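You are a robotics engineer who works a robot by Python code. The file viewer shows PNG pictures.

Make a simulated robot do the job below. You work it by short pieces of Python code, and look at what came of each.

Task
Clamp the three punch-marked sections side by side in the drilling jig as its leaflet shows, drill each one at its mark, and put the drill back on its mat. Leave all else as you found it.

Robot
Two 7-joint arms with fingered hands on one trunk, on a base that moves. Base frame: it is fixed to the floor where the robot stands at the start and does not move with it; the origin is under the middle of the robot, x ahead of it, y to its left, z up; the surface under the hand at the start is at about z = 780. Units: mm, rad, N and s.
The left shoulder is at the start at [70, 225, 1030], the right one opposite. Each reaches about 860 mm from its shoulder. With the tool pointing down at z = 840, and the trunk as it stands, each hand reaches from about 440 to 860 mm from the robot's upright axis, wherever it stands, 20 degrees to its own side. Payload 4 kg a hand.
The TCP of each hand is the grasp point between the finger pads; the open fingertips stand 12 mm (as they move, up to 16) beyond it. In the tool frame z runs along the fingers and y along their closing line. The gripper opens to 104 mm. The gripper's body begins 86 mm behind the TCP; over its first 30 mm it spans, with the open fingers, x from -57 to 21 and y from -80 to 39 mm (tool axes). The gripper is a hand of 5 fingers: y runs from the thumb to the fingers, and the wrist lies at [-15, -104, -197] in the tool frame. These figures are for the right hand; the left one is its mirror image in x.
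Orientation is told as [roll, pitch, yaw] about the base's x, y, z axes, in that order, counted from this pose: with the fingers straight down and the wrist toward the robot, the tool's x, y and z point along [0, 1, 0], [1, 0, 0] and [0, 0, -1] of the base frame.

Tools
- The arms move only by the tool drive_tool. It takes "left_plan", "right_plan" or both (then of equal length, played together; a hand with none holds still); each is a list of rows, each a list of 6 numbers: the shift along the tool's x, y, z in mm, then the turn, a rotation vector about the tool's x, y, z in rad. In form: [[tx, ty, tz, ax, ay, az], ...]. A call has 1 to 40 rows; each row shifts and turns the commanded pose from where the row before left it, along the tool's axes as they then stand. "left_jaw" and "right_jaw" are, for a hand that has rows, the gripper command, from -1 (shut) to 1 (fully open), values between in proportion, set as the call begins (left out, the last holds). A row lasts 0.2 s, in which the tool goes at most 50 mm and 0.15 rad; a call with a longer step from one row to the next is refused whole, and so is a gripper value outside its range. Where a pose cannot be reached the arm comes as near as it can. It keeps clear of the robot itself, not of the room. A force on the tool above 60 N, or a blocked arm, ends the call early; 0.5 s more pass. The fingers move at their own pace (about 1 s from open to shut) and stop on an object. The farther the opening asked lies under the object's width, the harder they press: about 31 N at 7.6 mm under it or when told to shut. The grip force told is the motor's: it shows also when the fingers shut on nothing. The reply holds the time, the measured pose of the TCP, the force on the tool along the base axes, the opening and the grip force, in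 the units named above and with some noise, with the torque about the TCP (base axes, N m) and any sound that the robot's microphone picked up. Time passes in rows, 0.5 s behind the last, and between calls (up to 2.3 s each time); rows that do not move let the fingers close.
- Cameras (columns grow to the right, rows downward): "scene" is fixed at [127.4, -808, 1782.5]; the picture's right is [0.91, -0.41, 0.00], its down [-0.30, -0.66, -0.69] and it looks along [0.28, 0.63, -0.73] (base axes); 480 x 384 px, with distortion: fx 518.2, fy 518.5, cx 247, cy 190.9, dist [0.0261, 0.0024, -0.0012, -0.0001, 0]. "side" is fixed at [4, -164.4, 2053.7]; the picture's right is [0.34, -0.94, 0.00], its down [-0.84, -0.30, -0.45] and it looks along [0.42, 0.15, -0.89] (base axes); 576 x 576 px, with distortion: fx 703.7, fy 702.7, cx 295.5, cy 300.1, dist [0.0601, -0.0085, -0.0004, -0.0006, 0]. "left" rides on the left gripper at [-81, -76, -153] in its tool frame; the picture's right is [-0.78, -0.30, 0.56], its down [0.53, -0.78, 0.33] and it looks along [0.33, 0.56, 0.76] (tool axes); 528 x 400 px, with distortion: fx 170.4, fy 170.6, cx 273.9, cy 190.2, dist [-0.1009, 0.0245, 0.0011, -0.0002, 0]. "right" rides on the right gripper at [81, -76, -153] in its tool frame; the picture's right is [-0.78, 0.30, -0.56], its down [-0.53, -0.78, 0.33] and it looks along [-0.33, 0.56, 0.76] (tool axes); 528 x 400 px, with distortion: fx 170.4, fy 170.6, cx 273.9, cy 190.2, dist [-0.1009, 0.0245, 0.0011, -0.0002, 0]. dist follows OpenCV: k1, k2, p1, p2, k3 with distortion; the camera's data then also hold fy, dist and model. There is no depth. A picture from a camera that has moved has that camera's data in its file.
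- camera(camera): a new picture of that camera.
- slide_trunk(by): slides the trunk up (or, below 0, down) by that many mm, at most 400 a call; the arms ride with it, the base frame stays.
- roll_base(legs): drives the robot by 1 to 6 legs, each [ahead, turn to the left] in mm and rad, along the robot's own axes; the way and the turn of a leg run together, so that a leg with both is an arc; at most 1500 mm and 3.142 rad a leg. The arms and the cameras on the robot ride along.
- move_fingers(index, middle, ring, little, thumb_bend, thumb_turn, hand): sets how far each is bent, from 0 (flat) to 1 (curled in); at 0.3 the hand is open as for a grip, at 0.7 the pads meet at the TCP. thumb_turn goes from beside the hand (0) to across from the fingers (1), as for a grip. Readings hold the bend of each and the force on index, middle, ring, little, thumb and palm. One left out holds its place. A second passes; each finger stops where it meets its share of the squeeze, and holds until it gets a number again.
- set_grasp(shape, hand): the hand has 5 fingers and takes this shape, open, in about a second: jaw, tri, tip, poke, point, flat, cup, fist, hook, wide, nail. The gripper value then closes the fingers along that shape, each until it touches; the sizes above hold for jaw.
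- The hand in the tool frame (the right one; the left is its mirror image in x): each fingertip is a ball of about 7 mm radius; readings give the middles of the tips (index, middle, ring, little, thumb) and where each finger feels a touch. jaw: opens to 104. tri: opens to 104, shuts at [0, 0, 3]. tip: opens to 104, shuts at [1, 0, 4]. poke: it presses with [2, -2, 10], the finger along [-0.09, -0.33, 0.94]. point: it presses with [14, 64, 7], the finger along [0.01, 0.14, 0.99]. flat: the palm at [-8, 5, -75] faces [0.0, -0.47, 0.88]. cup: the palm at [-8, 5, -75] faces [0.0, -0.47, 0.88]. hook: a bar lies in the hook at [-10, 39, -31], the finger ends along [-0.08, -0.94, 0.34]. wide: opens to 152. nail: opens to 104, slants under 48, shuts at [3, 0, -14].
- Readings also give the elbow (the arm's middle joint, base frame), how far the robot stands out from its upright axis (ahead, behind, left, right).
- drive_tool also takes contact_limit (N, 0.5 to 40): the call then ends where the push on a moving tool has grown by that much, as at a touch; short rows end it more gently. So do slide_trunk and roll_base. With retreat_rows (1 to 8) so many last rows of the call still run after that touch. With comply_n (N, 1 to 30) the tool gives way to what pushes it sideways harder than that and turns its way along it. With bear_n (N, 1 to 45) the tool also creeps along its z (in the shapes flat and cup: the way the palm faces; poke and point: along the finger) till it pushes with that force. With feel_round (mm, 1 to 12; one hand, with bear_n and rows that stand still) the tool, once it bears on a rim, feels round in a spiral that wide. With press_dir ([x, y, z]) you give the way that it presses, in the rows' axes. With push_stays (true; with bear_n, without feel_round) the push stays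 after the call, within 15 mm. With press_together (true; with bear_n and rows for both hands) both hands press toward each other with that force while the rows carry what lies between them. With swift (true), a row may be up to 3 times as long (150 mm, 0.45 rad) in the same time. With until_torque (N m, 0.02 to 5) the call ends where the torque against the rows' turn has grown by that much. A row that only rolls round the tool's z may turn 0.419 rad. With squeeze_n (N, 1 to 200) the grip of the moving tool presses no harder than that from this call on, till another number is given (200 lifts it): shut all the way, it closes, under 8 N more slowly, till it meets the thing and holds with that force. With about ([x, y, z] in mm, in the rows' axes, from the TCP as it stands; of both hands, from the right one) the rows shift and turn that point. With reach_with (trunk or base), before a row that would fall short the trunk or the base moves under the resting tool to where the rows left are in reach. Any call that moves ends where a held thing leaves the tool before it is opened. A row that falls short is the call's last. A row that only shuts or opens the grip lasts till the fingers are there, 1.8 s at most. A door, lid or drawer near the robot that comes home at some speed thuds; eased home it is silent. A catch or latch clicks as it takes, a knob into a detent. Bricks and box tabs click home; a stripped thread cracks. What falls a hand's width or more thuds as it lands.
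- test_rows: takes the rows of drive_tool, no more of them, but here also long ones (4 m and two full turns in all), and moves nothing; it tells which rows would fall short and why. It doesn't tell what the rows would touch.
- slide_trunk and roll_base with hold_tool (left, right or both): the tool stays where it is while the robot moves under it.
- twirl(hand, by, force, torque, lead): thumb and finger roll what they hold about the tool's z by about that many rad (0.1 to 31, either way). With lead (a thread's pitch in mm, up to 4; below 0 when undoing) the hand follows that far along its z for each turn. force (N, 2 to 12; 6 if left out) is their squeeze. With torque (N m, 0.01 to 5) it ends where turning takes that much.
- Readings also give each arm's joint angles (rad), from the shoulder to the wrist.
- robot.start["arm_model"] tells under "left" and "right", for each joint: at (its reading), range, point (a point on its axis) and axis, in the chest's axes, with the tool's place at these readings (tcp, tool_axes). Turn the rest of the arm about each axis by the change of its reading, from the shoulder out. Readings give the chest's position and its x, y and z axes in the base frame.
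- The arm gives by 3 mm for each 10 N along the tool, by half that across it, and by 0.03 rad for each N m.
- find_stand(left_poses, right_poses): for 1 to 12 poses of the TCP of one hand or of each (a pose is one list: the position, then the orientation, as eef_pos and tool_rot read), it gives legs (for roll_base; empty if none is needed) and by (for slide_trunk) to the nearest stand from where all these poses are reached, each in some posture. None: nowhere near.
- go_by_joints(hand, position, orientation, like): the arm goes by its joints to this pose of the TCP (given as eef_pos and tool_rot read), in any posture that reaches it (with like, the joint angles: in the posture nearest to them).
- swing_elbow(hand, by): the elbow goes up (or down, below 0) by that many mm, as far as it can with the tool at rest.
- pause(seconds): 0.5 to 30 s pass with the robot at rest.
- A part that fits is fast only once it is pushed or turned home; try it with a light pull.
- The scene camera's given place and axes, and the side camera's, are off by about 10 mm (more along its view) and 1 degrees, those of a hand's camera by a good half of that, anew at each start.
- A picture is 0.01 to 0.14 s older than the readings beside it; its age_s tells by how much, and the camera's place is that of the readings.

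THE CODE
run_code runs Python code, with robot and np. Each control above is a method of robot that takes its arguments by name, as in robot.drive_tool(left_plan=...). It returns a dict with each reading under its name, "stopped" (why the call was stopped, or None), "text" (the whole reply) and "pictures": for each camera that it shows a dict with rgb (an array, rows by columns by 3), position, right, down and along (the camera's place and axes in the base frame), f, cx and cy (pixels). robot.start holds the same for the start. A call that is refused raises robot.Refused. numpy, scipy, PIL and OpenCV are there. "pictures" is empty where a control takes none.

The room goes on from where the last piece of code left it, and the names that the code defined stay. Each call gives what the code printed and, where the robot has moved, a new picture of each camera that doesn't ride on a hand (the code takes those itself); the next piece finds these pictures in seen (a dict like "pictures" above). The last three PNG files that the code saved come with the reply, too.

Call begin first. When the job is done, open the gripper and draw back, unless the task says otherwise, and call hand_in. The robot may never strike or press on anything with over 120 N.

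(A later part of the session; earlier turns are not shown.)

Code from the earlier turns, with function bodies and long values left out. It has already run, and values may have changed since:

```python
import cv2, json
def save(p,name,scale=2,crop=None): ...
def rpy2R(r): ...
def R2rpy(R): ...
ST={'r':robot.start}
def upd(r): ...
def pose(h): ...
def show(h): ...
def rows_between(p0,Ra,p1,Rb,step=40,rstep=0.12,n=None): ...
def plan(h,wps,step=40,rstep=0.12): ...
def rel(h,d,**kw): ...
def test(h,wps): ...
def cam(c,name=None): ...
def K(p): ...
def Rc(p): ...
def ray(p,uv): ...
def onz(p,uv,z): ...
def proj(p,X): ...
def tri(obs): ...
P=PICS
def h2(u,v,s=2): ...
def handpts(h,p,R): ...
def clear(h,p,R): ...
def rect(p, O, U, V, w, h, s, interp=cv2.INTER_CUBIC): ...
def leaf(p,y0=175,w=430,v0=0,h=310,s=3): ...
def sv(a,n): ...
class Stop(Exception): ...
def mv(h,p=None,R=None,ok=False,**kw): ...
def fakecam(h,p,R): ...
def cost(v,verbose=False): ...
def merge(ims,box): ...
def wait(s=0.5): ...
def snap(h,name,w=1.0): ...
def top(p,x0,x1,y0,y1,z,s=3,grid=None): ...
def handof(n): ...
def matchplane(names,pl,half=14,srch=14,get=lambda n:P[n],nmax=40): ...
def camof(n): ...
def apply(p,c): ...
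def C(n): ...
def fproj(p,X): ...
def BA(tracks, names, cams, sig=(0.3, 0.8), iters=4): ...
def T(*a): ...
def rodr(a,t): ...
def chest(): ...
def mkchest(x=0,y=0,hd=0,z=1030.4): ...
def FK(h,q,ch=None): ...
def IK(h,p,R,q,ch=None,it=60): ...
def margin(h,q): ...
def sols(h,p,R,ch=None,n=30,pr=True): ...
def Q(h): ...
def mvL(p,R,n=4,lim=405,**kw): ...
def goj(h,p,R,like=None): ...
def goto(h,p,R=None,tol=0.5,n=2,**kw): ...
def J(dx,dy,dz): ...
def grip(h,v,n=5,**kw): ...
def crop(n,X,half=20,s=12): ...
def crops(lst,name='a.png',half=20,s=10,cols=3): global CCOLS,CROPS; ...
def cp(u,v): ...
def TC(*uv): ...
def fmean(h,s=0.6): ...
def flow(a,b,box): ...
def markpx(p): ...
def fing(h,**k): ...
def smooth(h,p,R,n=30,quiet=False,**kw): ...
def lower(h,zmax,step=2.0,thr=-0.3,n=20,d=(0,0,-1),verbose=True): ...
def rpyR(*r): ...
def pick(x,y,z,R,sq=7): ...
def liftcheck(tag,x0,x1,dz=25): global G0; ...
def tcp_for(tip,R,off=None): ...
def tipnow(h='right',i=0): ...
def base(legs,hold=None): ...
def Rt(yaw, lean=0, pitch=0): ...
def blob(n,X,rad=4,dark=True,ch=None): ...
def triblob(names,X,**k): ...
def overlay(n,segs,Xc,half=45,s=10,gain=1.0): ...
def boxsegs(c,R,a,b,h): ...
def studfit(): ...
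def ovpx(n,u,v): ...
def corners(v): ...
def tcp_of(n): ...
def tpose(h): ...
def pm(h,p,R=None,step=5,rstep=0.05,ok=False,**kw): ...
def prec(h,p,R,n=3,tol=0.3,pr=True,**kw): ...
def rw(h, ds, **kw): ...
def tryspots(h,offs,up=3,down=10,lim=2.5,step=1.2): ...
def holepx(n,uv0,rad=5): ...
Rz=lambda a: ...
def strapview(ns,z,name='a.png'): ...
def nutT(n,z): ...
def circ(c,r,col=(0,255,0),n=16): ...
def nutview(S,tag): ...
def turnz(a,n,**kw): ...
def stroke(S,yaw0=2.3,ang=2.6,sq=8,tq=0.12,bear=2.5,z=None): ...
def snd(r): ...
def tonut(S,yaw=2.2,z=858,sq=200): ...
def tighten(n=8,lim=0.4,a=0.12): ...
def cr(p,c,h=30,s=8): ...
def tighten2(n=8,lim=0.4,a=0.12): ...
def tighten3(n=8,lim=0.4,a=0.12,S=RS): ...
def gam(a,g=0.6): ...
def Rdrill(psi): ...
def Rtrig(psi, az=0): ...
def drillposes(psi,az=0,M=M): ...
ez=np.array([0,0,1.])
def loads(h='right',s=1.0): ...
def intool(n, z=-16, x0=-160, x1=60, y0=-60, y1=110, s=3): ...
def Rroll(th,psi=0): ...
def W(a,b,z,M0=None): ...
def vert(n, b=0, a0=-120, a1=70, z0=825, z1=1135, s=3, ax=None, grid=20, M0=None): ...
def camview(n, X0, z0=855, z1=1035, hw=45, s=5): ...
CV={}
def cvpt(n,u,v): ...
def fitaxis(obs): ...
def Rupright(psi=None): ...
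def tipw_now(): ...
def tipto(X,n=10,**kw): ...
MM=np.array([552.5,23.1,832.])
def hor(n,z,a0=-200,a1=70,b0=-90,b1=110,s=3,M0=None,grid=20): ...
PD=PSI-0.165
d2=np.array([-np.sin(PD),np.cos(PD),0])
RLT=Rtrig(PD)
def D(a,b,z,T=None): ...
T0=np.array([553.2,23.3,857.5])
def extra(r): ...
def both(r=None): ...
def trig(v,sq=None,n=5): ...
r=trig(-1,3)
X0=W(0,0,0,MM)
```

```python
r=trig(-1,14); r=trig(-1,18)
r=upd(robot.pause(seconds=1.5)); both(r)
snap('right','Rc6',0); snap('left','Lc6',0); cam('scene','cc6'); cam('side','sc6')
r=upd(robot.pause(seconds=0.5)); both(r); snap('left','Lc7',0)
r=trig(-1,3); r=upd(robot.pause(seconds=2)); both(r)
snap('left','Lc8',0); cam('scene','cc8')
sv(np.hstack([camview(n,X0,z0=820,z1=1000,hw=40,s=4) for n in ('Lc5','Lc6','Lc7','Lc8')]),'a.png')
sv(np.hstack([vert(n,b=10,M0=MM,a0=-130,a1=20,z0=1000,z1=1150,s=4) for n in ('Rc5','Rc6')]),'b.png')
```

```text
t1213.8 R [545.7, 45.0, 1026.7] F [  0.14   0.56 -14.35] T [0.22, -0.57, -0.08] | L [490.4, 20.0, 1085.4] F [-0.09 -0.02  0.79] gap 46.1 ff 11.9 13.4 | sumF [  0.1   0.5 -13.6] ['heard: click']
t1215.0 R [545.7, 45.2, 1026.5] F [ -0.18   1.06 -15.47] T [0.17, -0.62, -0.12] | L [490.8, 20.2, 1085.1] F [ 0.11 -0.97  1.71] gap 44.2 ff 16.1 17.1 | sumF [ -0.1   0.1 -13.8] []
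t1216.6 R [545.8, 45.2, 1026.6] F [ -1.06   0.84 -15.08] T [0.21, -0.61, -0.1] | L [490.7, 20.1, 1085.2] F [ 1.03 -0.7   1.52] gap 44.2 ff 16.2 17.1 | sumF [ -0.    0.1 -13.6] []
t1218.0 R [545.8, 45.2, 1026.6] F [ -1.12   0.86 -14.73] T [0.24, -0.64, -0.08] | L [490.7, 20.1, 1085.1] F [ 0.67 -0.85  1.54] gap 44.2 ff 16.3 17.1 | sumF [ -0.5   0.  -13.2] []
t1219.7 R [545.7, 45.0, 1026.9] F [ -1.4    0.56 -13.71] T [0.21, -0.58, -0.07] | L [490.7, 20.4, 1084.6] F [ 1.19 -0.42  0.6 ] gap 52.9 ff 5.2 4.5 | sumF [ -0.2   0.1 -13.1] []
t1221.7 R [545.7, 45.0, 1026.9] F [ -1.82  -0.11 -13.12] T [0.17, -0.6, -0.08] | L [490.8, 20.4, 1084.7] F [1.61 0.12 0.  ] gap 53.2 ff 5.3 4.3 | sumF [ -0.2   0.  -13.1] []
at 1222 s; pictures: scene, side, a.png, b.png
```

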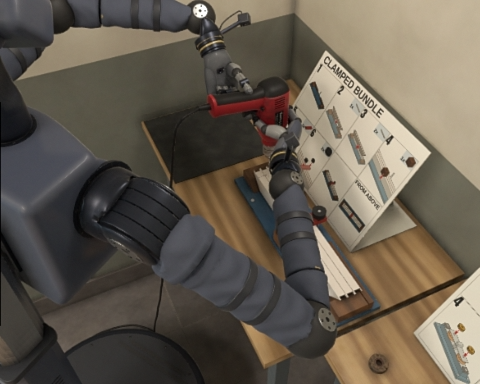

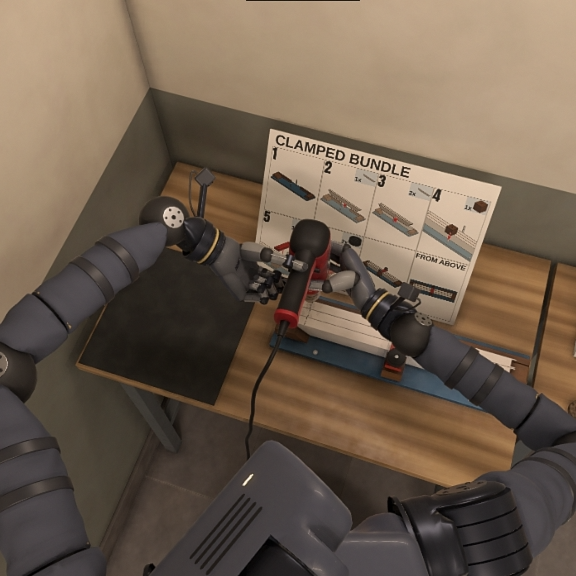

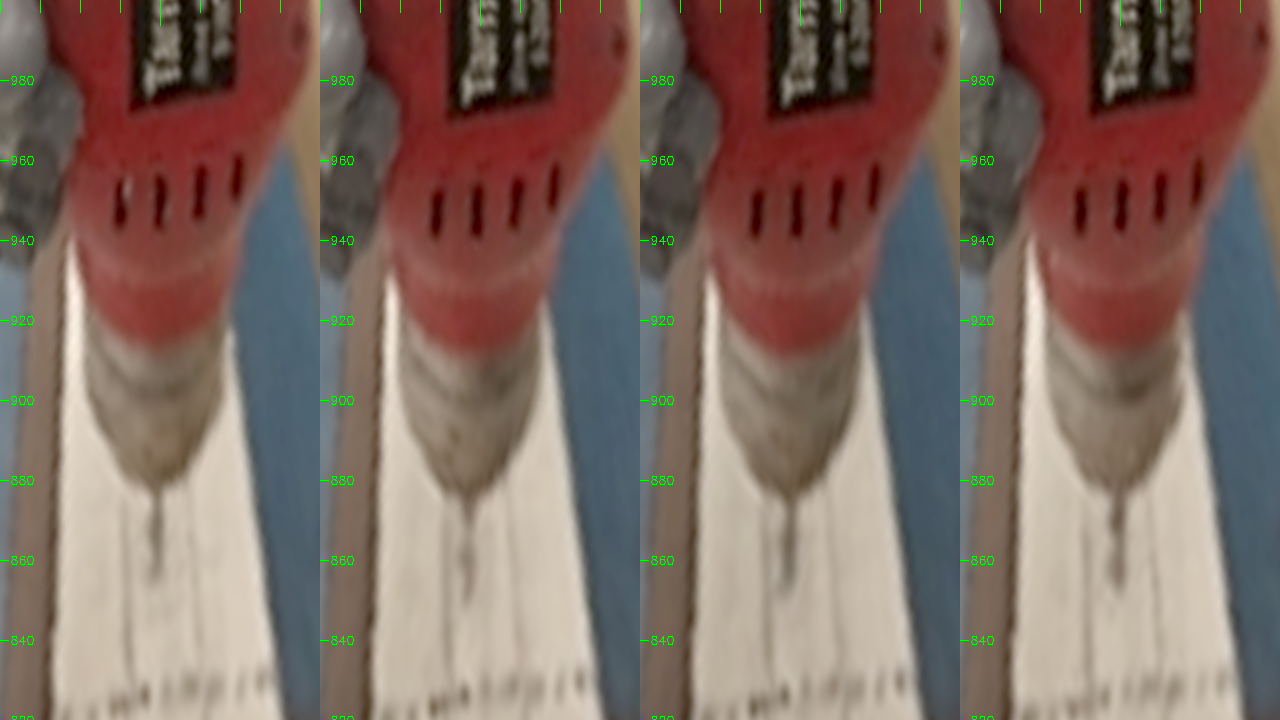

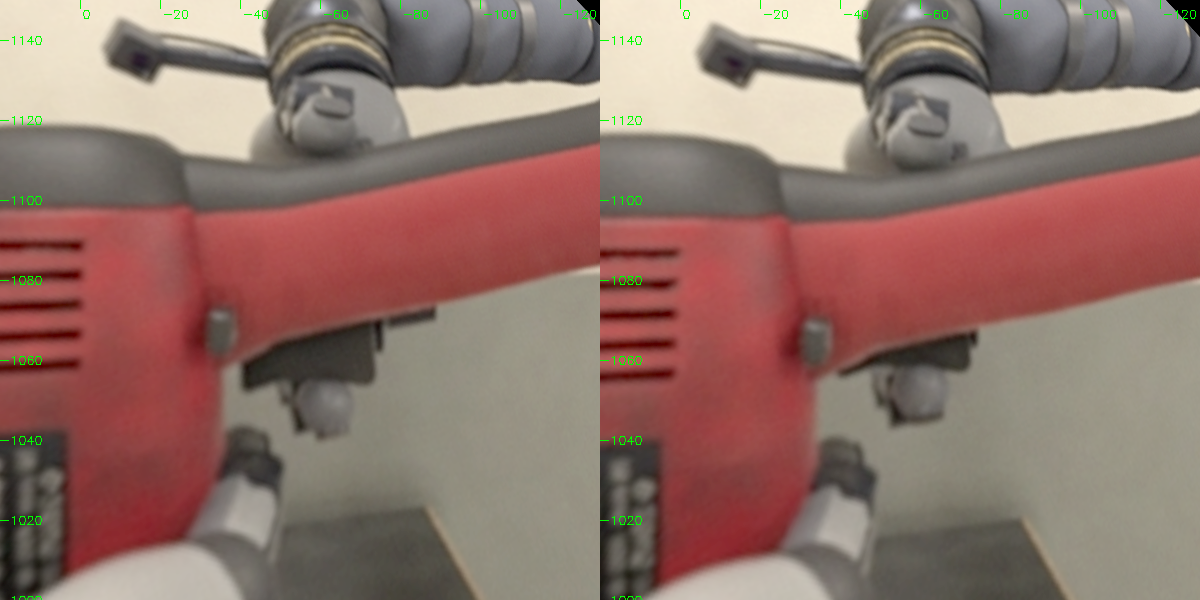

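```python
def to_view(T,off=None):
    r=upd(robot.drive_tool(left_plan=[[0]*6]*4,left_jaw=0.6,squeeze_n=14))
    p=pose('left')[0]
    smooth('left',p+40*d2,RLT,n=6,contact_limit=3,quiet=True)
    smooth('left',np.r_[D(-100,42,0,T)[:2],930],RLT,n=12,quiet=True); print(ST['r']['left_elbow'])
    smooth('left',np.r_[D(-112,-52,0,T)[:2],885],RLT,n=10,contact_limit=4,quiet=True); print(ST['r']['left_elbow'])
def to_trigger(T,dz=230):
    smooth('left',np.r_[D(-100,42,0,T)[:2],930],RLT,n=10,quiet=True)
    smooth('left',D(-64,42,dz,T),RLT,n=14,quiet=True); print(ST['r']['left_elbow']); wait(0.5)
    smooth('left',D(-62,3,dz,T),RLT,n=8,contact_limit=3,quiet=True); wait(0.5); both()
to_view(T0)
p=snap('left','Ld1'); save(p,'a.png',2); both()
sv(np.hstack([camview(n,X0,z0=820,z1=1000,hw=40,s=5) for n in ('Lb1','Ld1')]),'b.png')
```

```text
[135.2, 325.2, 1146.8]
[163.3, 290.0, 1119.5]
t1234.5 R [545.9, 44.9, 1026.8] F [ -0.34   0.15 -13.97] T [0.27, -0.55, 0.0] | L [444.8, -37.1, 888.4] F [ 0.21 -0.07  0.35] gap 85.3 ff 0.1 0.1 | sumF [ -0.1   0.1 -13.6] []
at 1235 s; pictures: scene, side, a.png, b.png
```

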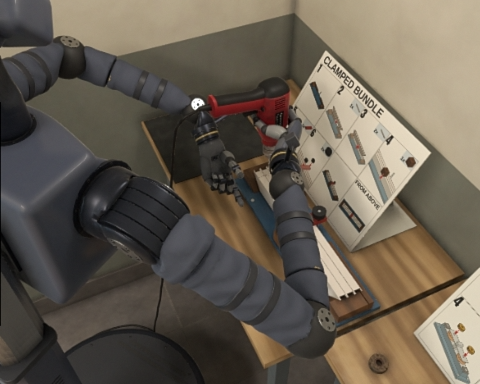

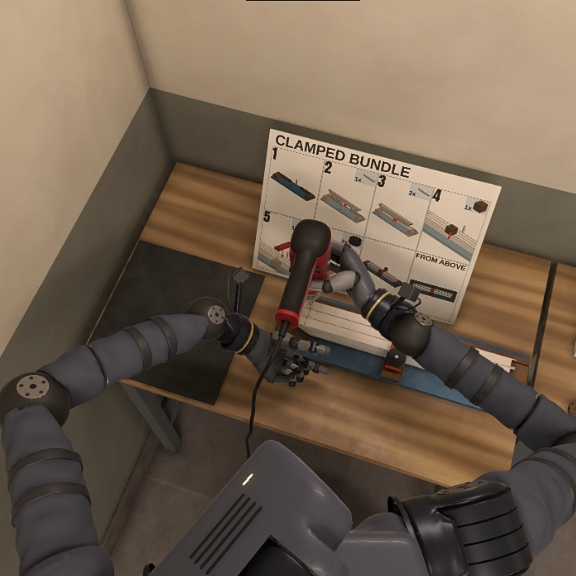

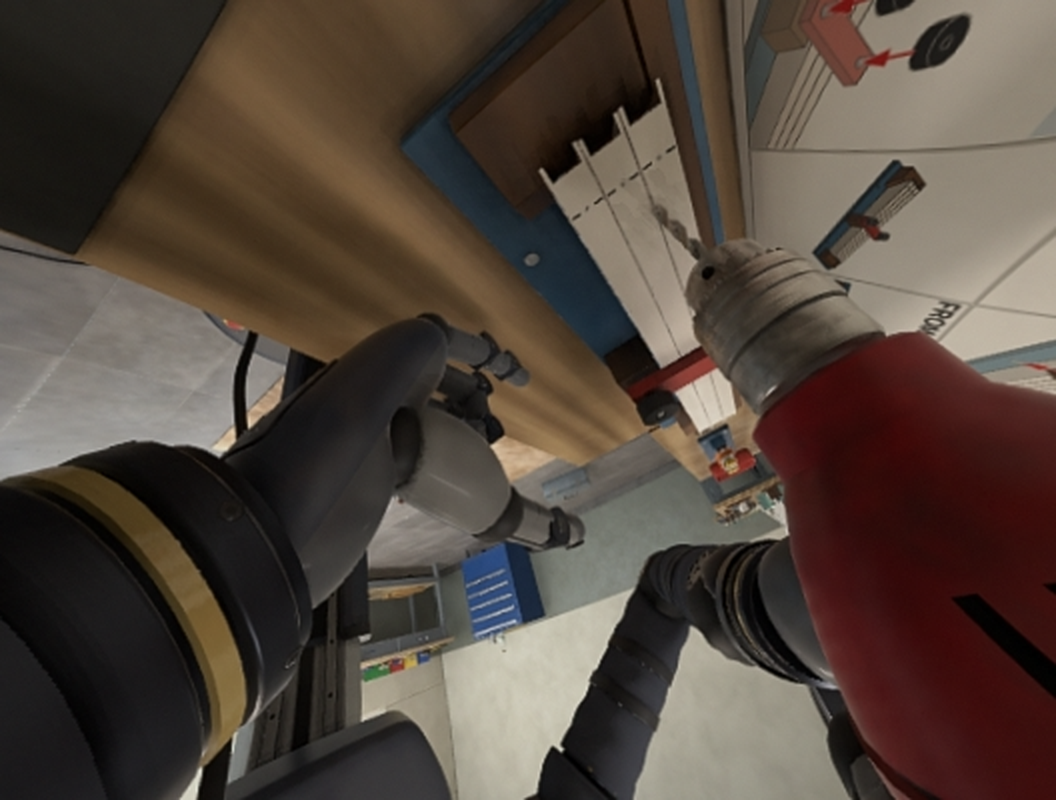

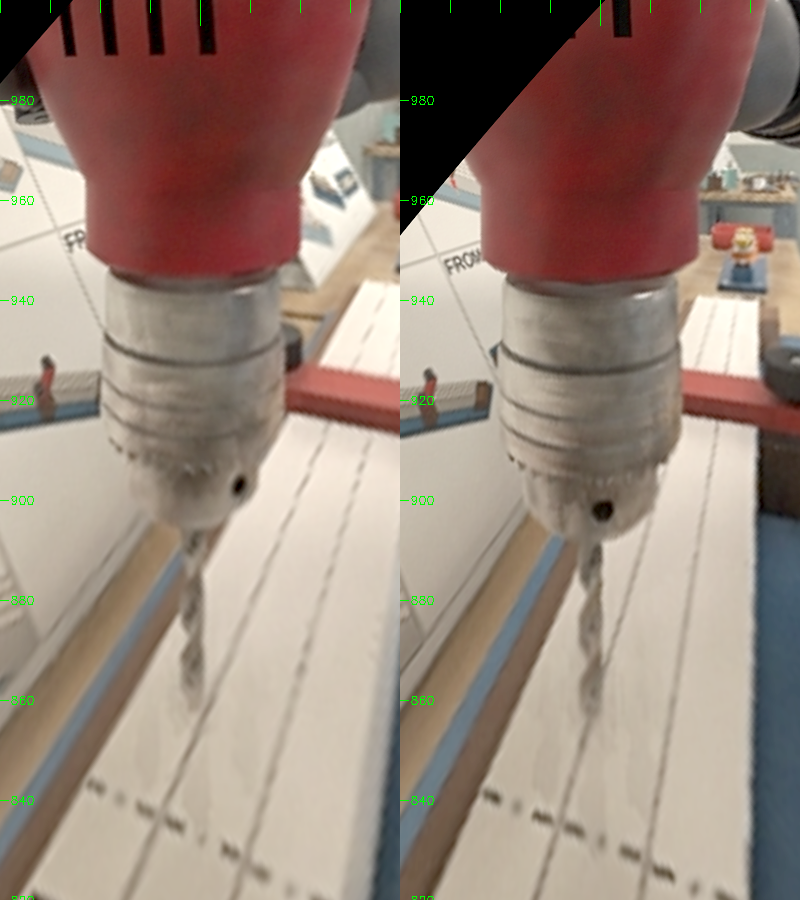

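```python
from scipy import ndimage as ndi
def dashes(n,z=832,dbg=False):
    x0,x1,y0,y1,s=515,590,10,38,10
    im=rect(C(n),(x1,y1,z),(0,-1,0),(-1,0,0),y1-y0,x1-x0,s).astype(float).mean(2)
    bg=ndi.median_filter(im[::2,::2],size=(1,41)); bg=cv2.resize(bg,im.shape[::-1])
    dk=np.clip((bg-im)/np.maximum(bg,1),0,1)*(bg>0.6*np.percentile(bg,80))
    lab,k=ndi.label(ndi.gaussian_filter(dk,2)>0.25); out=[]
    for i in range(1,k+1):
        m=lab==i
        if m.sum()<150: continue
        v,u=ndi.center_of_mass(dk*m); vv,uu=np.nonzero(m)
        out.append((x1-(v+.5)/s,y1-(u+.5)/s,(vv.max()-vv.min())/s,(uu.max()-uu.min())/s))
    return np.array(out)
print(dashes('Lv0').round(1)); print(dashes('Ld1').round(1))
def viewA(T): smooth('left',np.r_[D(-132,-60,0,T)[:2],880],RLT,n=10,contact_limit=4,quiet=True); print(ST['r']['left_elbow'])
def viewB(T): smooth('left',np.r_[D(-88,-8,0,T)[:2],880],Rtrig(PD,-0.5),n=10,contact_limit=4,quiet=True); print(ST['r']['left_elbow'])
tipto(MM+[-1,0,6],n=10,quiet=True); wait(1); both(); print(tipw_now())
viewA(MM); snap('left','Le1'); viewB(MM); snap('left','Le2'); both()
sv(np.hstack([gam(top(C(n),520,585,-30,45,832,10,grid=5),0.9) for n in ('Le1','Le2')]),'a.png')
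save(P['Le2'],'b.png',2)
print(dashes('Le1').round(1)); print(dashes('Le2').round(1))
```

```text
[[577.3  23.5   4.6   1.8]
 [565.5  23.3   4.6   1.8]
 [558.8  22.8   4.4   1.9]
 [546.9  22.5   4.4   1.8]
 [540.3  23.2   4.3   1.9]
 [528.5  23.    4.6   2. ]]
[[576.4  24.    4.7   2. ]
 [564.8  23.7   4.7   1.8]
 [557.9  23.3   4.7   2. ]
 [546.2  23.1   4.3   1.8]
 [539.5  23.6   4.6   1.9]
 [533.6  23.8   1.4   1.7]
 [527.8  23.4   4.4   2. ]]
t1238.0 R [543.5, 43.2, 1006.6] F [ -0.23   0.08 -13.3 ] T [0.26, -0.37, -0.02] | L [444.7, -37.2, 888.4] F [ 0.12  0.29 -0.06] gap 85.3 ff 0.1 0.0 | sumF [ -0.1   0.4 -13.4] []
[550.348  22.096 837.156]
[158.9, 298.0, 1119.2]
[238.5, 147.2, 1091.5]
t1245.8 R [543.1, 43.7, 1007.6] F [ -0.03  -0.06 -13.22] T [0.3, -0.37, 0.01] | L [463.6, 4.4, 882.4] F [-0.07  0.19  0.05] gap 85.3 ff 0.0 0.0 | sumF [ -0.1   0.1 -13.2] []
[[575.5  24.4   4.5   1.8]
 [569.6  24.3   1.6   1.5]
 [563.7  24.1   4.9   1.6]
 [557.   23.7   4.5   1.7]
 [545.2  23.4   4.8   1.8]
 [538.7  24.2   4.5   1.9]
 [526.8  23.9   4.5   1.8]]
[[573.6  23.7   4.8   1.9]
 [567.7  23.6   2.3   2.3]
 [561.7  23.6   4.7   1.9]
 [554.9  23.1   4.9   1.8]
 [549.3  23.1   2.    2. ]
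 [543.3  22.9   4.2   1.9]
 [536.5  23.6   4.4   1.9]
 [524.8  23.4   3.9   2. ]]
at 1246 s; pictures: scene, side, a.png, b.png
```

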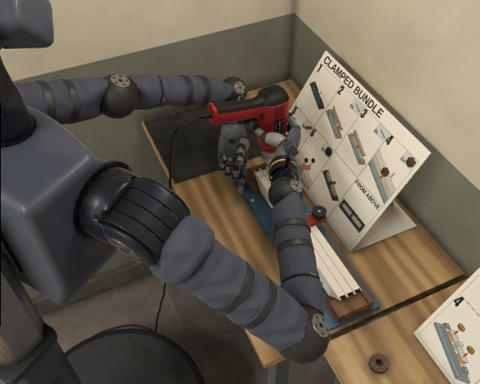

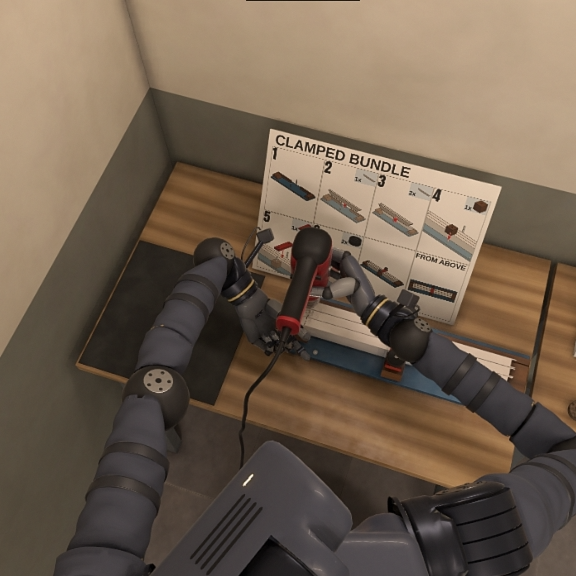

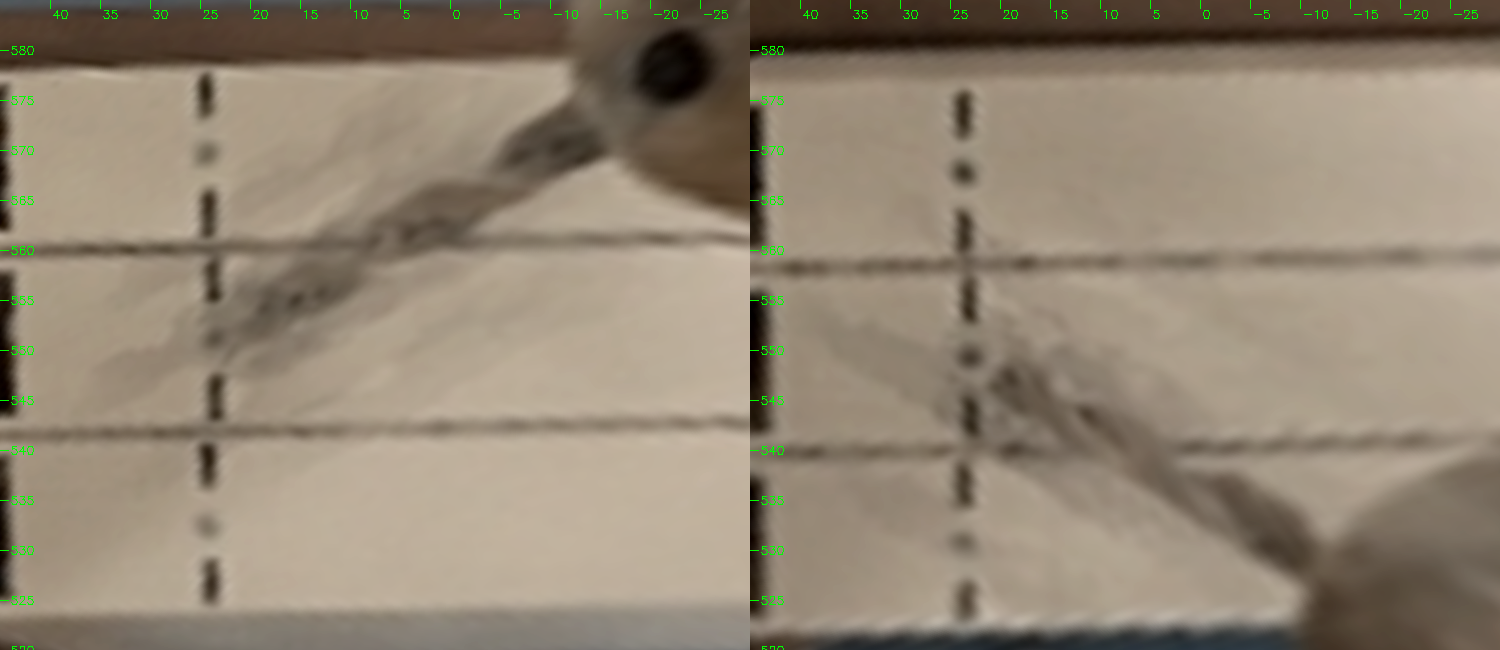

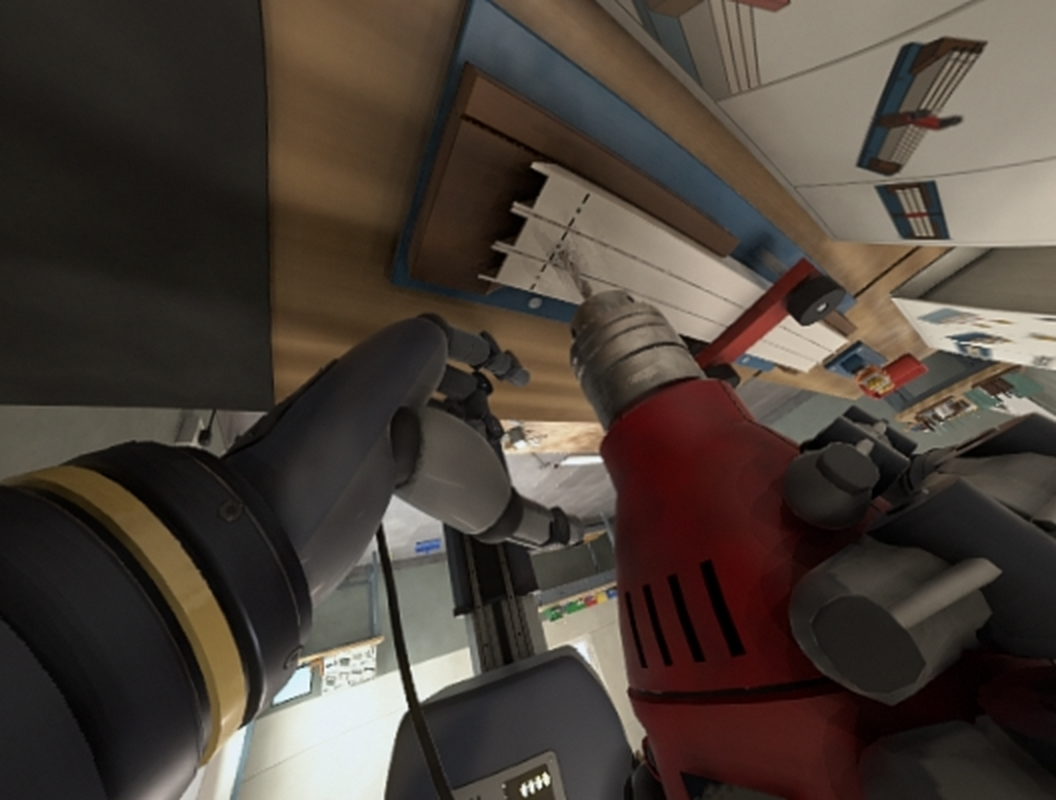

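```python
DT=dashes('Lv0')[:,:2]; 
MKT=np.array([(DT[0]+DT[1])/2,(DT[2]+DT[3])/2,(DT[4]+DT[5])/2]); print(MKT)
def markin(n,k):
    d=dashes(n); d=d[(d[:,2]>3.3)&(d[:,2]<5.6)&(d[:,3]<2.6)][:,:2]
    best=None
    for a in d:
        for b in DT:
            sh=a-b
            if np.abs(sh).max()>7: continue
            dist=np.linalg.norm((d-sh)[:,None]-DT[None],axis=2); ok=dist.min(1)<1.0
            sc=ok.sum()-dist.min(1)[ok].mean()*0.1
            if best is None or sc>best[0]: best=(sc,ok,dist.argmin(1))
    _,ok,idx=best; A=DT[idx[ok]]; B=d[ok]
    za=A[:,0]+1j*A[:,1]; zb=B[:,0]+1j*B[:,1]; c=np.linalg.lstsq(np.c_[za-za.mean(),np.ones(len(za))],zb,rcond=None)[0]
    z=c[0]*(MKT[k,0]+1j*MKT[k,1]-za.mean())+c[1]
    return np.array([z.real,z.imag,832.]),int(ok.sum())
def sight(n,k,z0=822,z1=925,hw=25,s=9,line=True):
    X,cnt=markin(n,k); p=C(n); d=X-p['position']; d[2]=0; d/=np.linalg.norm(d); u=np.cross(d,ez)
    o=np.array([X[0],X[1],z1])-hw*u
    im=rect(p,o,u,-ez,2*hw,z1-z0,s).astype(float); lo,hi=np.percentile(im,0.5)*0.8,np.percentile(im,99.5)
    im=np.clip((im-lo)/(hi-lo)*255,0,255).astype(np.uint8).copy(); CV[n]=(o,u,s)
    x=int(hw*s-.5); vm=int((z1-832)*s)
    if line:
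        for v in range(0,im.shape[0],10): cv2.line(im,(x,v),(x,v+1),(0,255,0),1)
        for v in range(0,vm,20):
            for a in (-2.5,2.5): cv2.circle(im,(int(x+a*s),v),0,(255,0,255),1)
        for a in (-1,1): cv2.line(im,(x+a*3*s,vm),(x+a*4*s,vm),(255,0,0),1)
    for z in np.arange(830,z1,10):
        v=int((z1-z)*s); cv2.line(im,(0,v),(8,v),(0,255,0),1); cv2.putText(im,'%d'%z,(10,v+4),0,0.4,(0,255,0),1)
    print(n,'mark',X.round(1),cnt,'right=',u.round(2),'centre u',hw*s-.5,'mark v',vm)
    return im
sv(np.hstack([sight(n,1) for n in ('Le1','Le2')]),'a.png')
```

```text
[[571.388  23.409]
 [552.84   22.645]
 [534.371  23.105]]
Le1 mark [551.1  23.6 832. ] 6 right= [-0.86 -0.51  0.  ] centre u 224.5 mark v 837
Le2 mark [549.1  23.  832. ] 6 right= [-0.86  0.52  0.  ] centre u 224.5 mark v 837
at 1246 s; pictures: a.png
```

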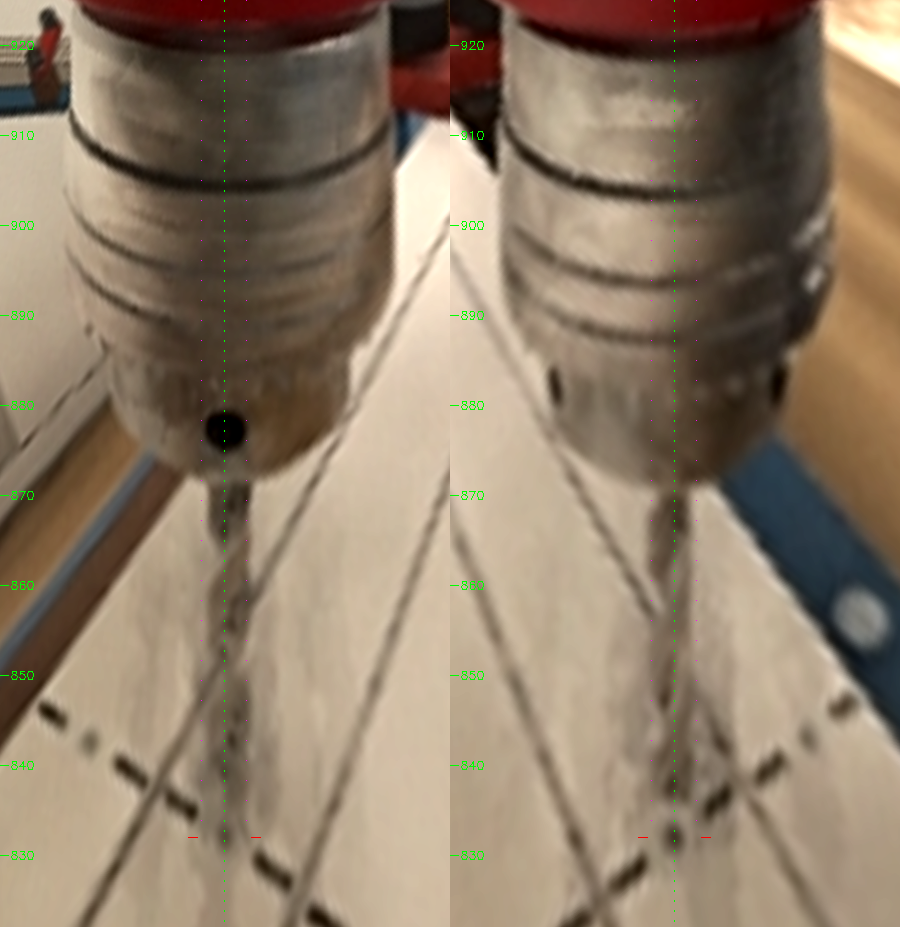

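```python
def steps(h,st):
    R=pose(h)[1]; return [[float(x) for x in R.T@np.array(s,float)]+[0,0,0] for s in st]
def rstep(st,**kw):
    r=upd(robot.drive_tool(right_plan=steps('right',st),**kw)); both(r); return r
Z=[0,0,0]
rstep([[0,0.5,0],[0,0.5,0],Z,Z,Z,Z])
snap('left','Le3',0.5)
for i in range(8):
    r=rstep([[0,0,-0.5],[0,0,-0.5],Z,Z,Z])
    if r['right_mean force'][2]>-11: break
snap('left','Le4',0.5)
sv(np.hstack([sight(n,1) for n in ('Le3','Le4')]),'a.png')
```

```text
t1247.1 R [543.5, 44.6, 1006.5] F [  0.    -0.03 -13.23] T [0.25, -0.33, 0.0] | L [463.6, 4.5, 882.4] F [-0.23  0.12  0.12] gap 85.3 ff 0.0 0.0 | sumF [ -0.2   0.1 -13.1] []
t1248.7 R [543.8, 44.3, 1006.3] F [ -0.03  -0.13 -13.46] T [0.25, -0.35, 0.0] | L [463.6, 4.4, 882.4] F [-0.1   0.03  0.11] gap 85.3 ff 0.0 0.0 | sumF [ -0.1  -0.1 -13.4] []
t1249.8 R [544.3, 44.6, 1006.0] F [ -0.25   0.09 -13.45] T [0.25, -0.34, -0.02] | L [463.6, 4.4, 882.4] F [-0.21  0.35  0.06] gap 85.3 ff 0.1 0.1 | sumF [ -0.5   0.4 -13.4] []
t1250.9 R [543.0, 44.6, 1004.2] F [ -0.14   0.29 -12.68] T [0.29, -0.32, -0.04] | L [463.5, 4.4, 882.5] F [-0.17  0.    0.02] gap 85.3 ff 0.0 0.0 | sumF [ -0.3   0.3 -12.7] []
t1252.0 R [542.6, 42.9, 1003.9] F [  0.1    0.33 -10.14] T [0.23, -0.42, -0.01] | L [463.3, 4.4, 882.6] F [-0.21  0.18  0.38] gap 85.3 ff 0.1 0.0 | sumF [-0.1  0.5 -9.8] []
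Le3 mark [549.  23. 832.] 6 right= [-0.86  0.52  0.  ] centre u 224.5 mark v 837
Le4 mark [549.2  23.  832. ] 6 right= [-0.86  0.51  0.  ] centre u 224.5 mark v 837
at 1253 s; pictures: scene, side, a.png
```

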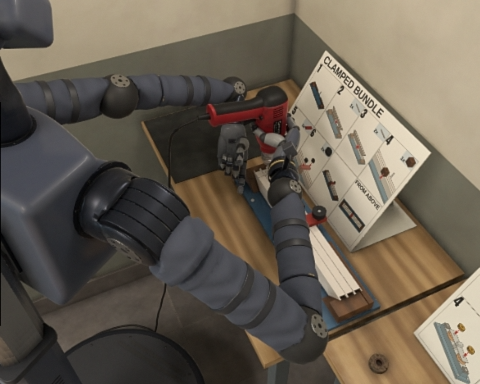

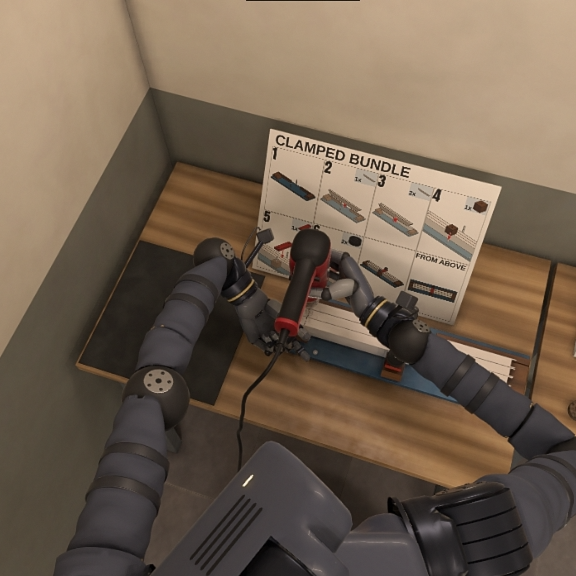

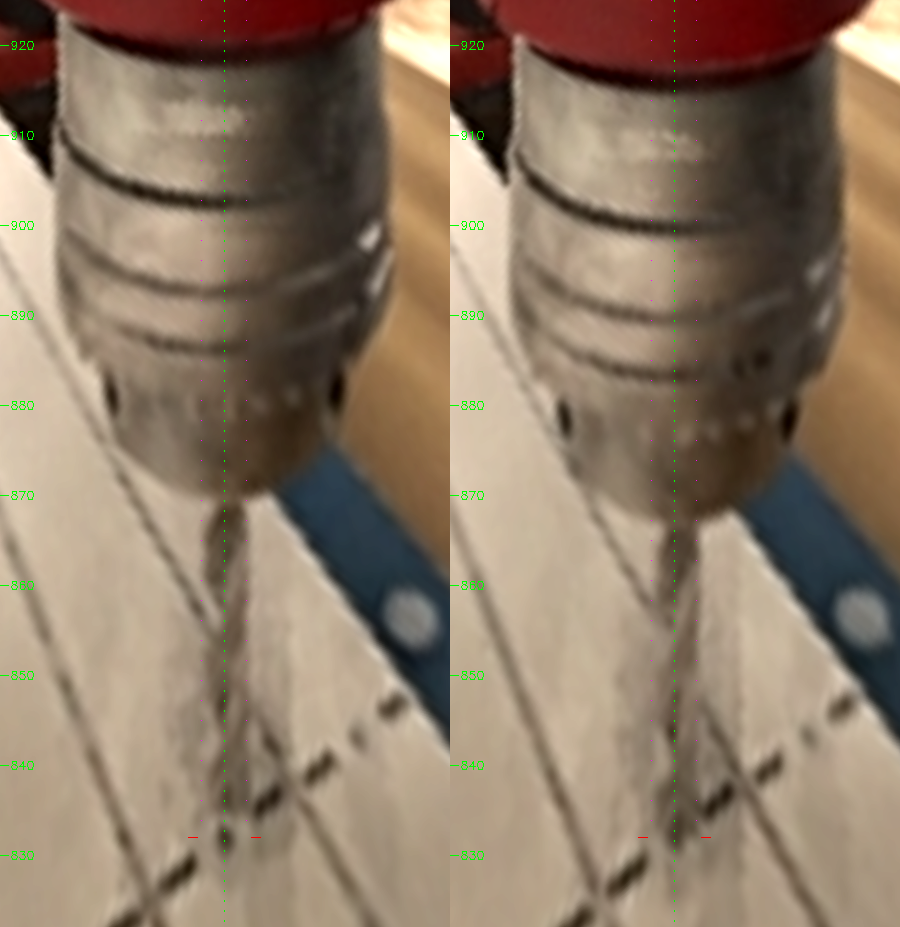

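```python
viewA(MM); snap('left','Le5'); both()
sv(np.hstack([sight('Le5',1),sight('Le5',1,line=False)]),'a.png')
```

```text
[143.0, 298.7, 1083.4]
t1256.7 R [542.5, 42.9, 1003.8] F [ 0.46  0.2  -9.36] T [0.25, -0.44, 0.03] | L [426.4, -48.1, 878.8] F [ 0.09  0.17 -0.05] gap 85.3 ff 0.0 0.0 | sumF [ 0.6  0.4 -9.4] []
Le5 mark [551.4  23.2 832. ] 6 right= [-0.86 -0.51  0.  ] centre u 224.5 mark v 837
Le5 mark [551.4  23.2 832. ] 6 right= [-0.86 -0.51  0.  ] centre u 224.5 mark v 837
at 1257 s; pictures: scene, side, a.png
```

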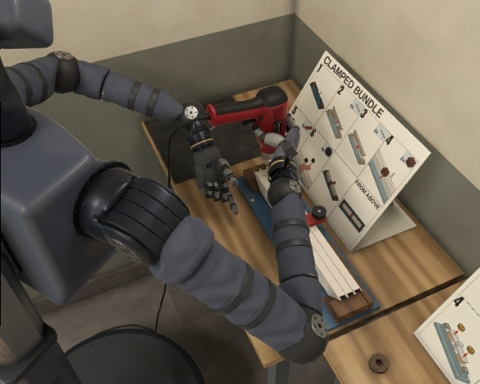

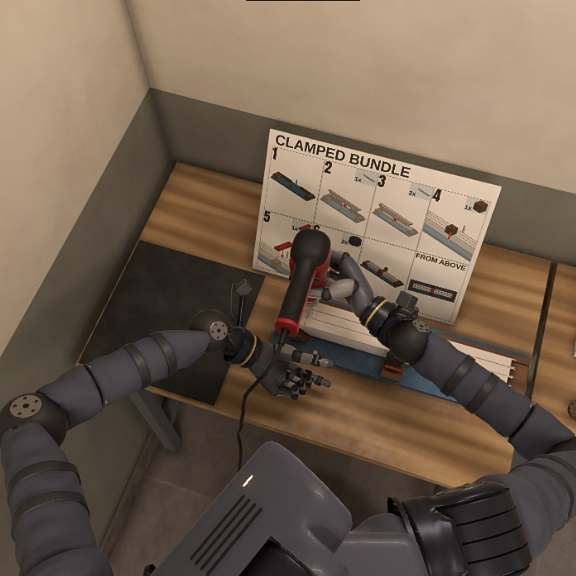

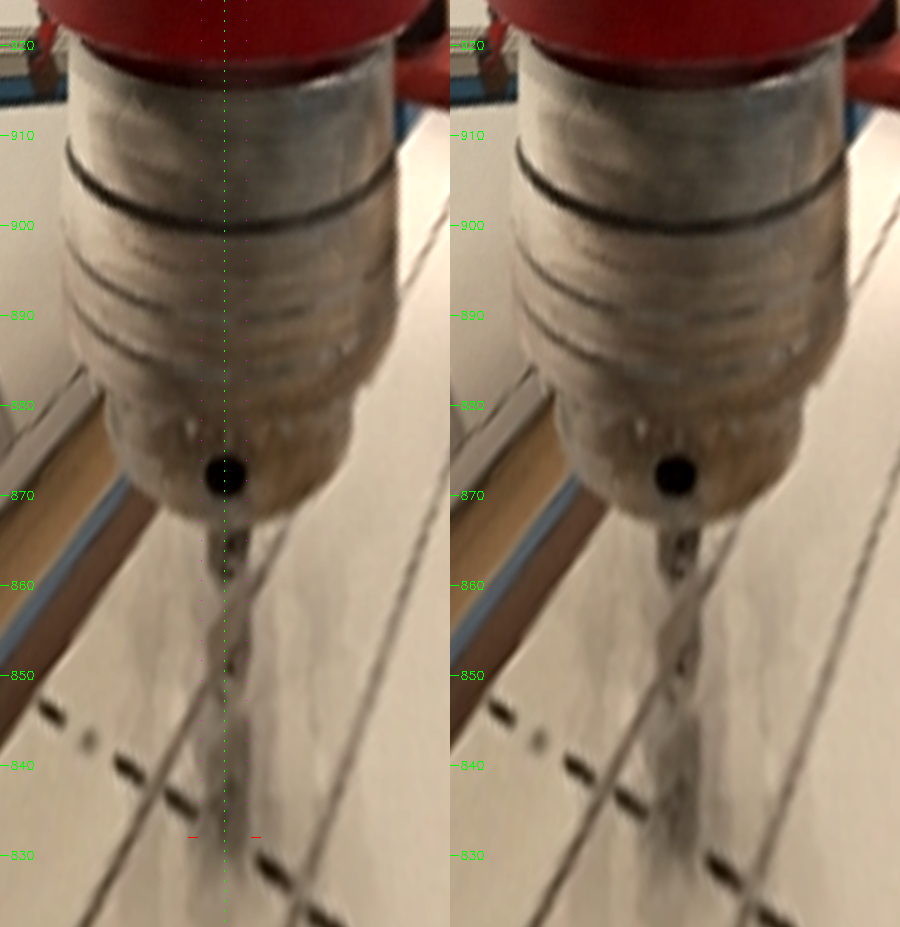

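```python
def trunk(by,**kw):
    r=upd(robot.slide_trunk(by=by,**kw)); print('chest',r['chest position'][2],end=' '); both(r); return r
r=trunk(-1); r=upd(robot.pause(seconds=0.6)); both(r)
snap('left','Le6',0)
T1=tipw_now(); print(T1); T1=np.array([551.2,23.0,832.])
to_trigger(T1,dz=230)
r=trig(0.25,3); r=trig(-1,2,n=8); print(r['left_fingertips'][0],r['left_fingertips'][4],r.get('left_touch'))
snap('left','Le7',0); snap('right','Re7',0)
def far(n,k=1,z0=815,z1=900,hw=35,s=7):
    p=C(n); X=np.r_[MKT[k]+[-1.5,0.5],832]; d=X-p['position']; d[2]=0; d/=np.linalg.norm(d); u=np.cross(d,ez)
    im=rect(p,np.array([X[0],X[1],z1])-hw*u,u,-ez,2*hw,z1-z0,s).astype(float); lo,hi=np.percentile(im,0.5)*0.8,np.percentile(im,99.5)
    return np.clip((im-lo)/(hi-lo)*255,0,255).astype(np.uint8)
sv(np.hstack([far('Le6'),far('Le7')]),'a.png')
sv(vert('Re7',b=10,M0=MM,a0=-130,a1=20,z0=975,z1=1125,s=4),'b.png')
```

```text
chest 1192.3 t1257.3 R [542.2, 42.8, 1003.7] F [ 0.2  0.7 -7.1] T [0.24, -0.47, 0.04] | L [425.7, -48.3, 876.8] F [ 0.  -0.5  1.3] gap 85.3 ff 0.0 0.1 | sumF [ 0.2  0.2 -5.8] []
t1257.9 R [542.1, 42.8, 1003.5] F [ 0.72  0.55 -6.04] T [0.21, -0.52, -0.01] | L [425.8, -48.1, 876.7] F [0.14 0.29 0.07] gap 85.3 ff 0.1 0.0 | sumF [ 0.9  0.8 -6. ] []
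[550.161  21.658 834.114]
[147.8, 316.1, 1175.2]
t1266.6 R [542.0, 44.1, 1003.2] F [ 0.58  0.15 -6.15] T [0.2, -0.46, 0.02] | L [488.5, 19.0, 1062.5] F [ 0.42 -0.37 -0.2 ] gap 85.3 ff 0.0 0.0 | sumF [ 1.  -0.2 -6.4] []
t1268.5 R [542.1, 44.1, 1003.1] F [ 0.5   0.53 -6.63] T [0.18, -0.41, 0.01] | L [488.7, 19.1, 1062.4] F [-0.08 -0.17 -0.44] gap 67.2 ff 0.7 0.0 | sumF [ 0.4  0.4 -7.1] []
t1271.3 R [542.2, 44.2, 1003.2] F [ 0.71  0.71 -6.18] T [0.22, -0.52, 0.0] | L [488.7, 19.0, 1062.2] F [ 0.07 -0.21 -0.07] gap 57.3 ff 2.0 0.9 | sumF [ 0.8  0.5 -6.2] []
[-0.1, 38.8, 3.6] [0.0, -33.2, 2.6] [[-0.7, 34.1, 3.8], None, None, None, [1.3, -25.6, 1.0]]
at 1271 s; pictures: scene, side, a.png, b.png
```

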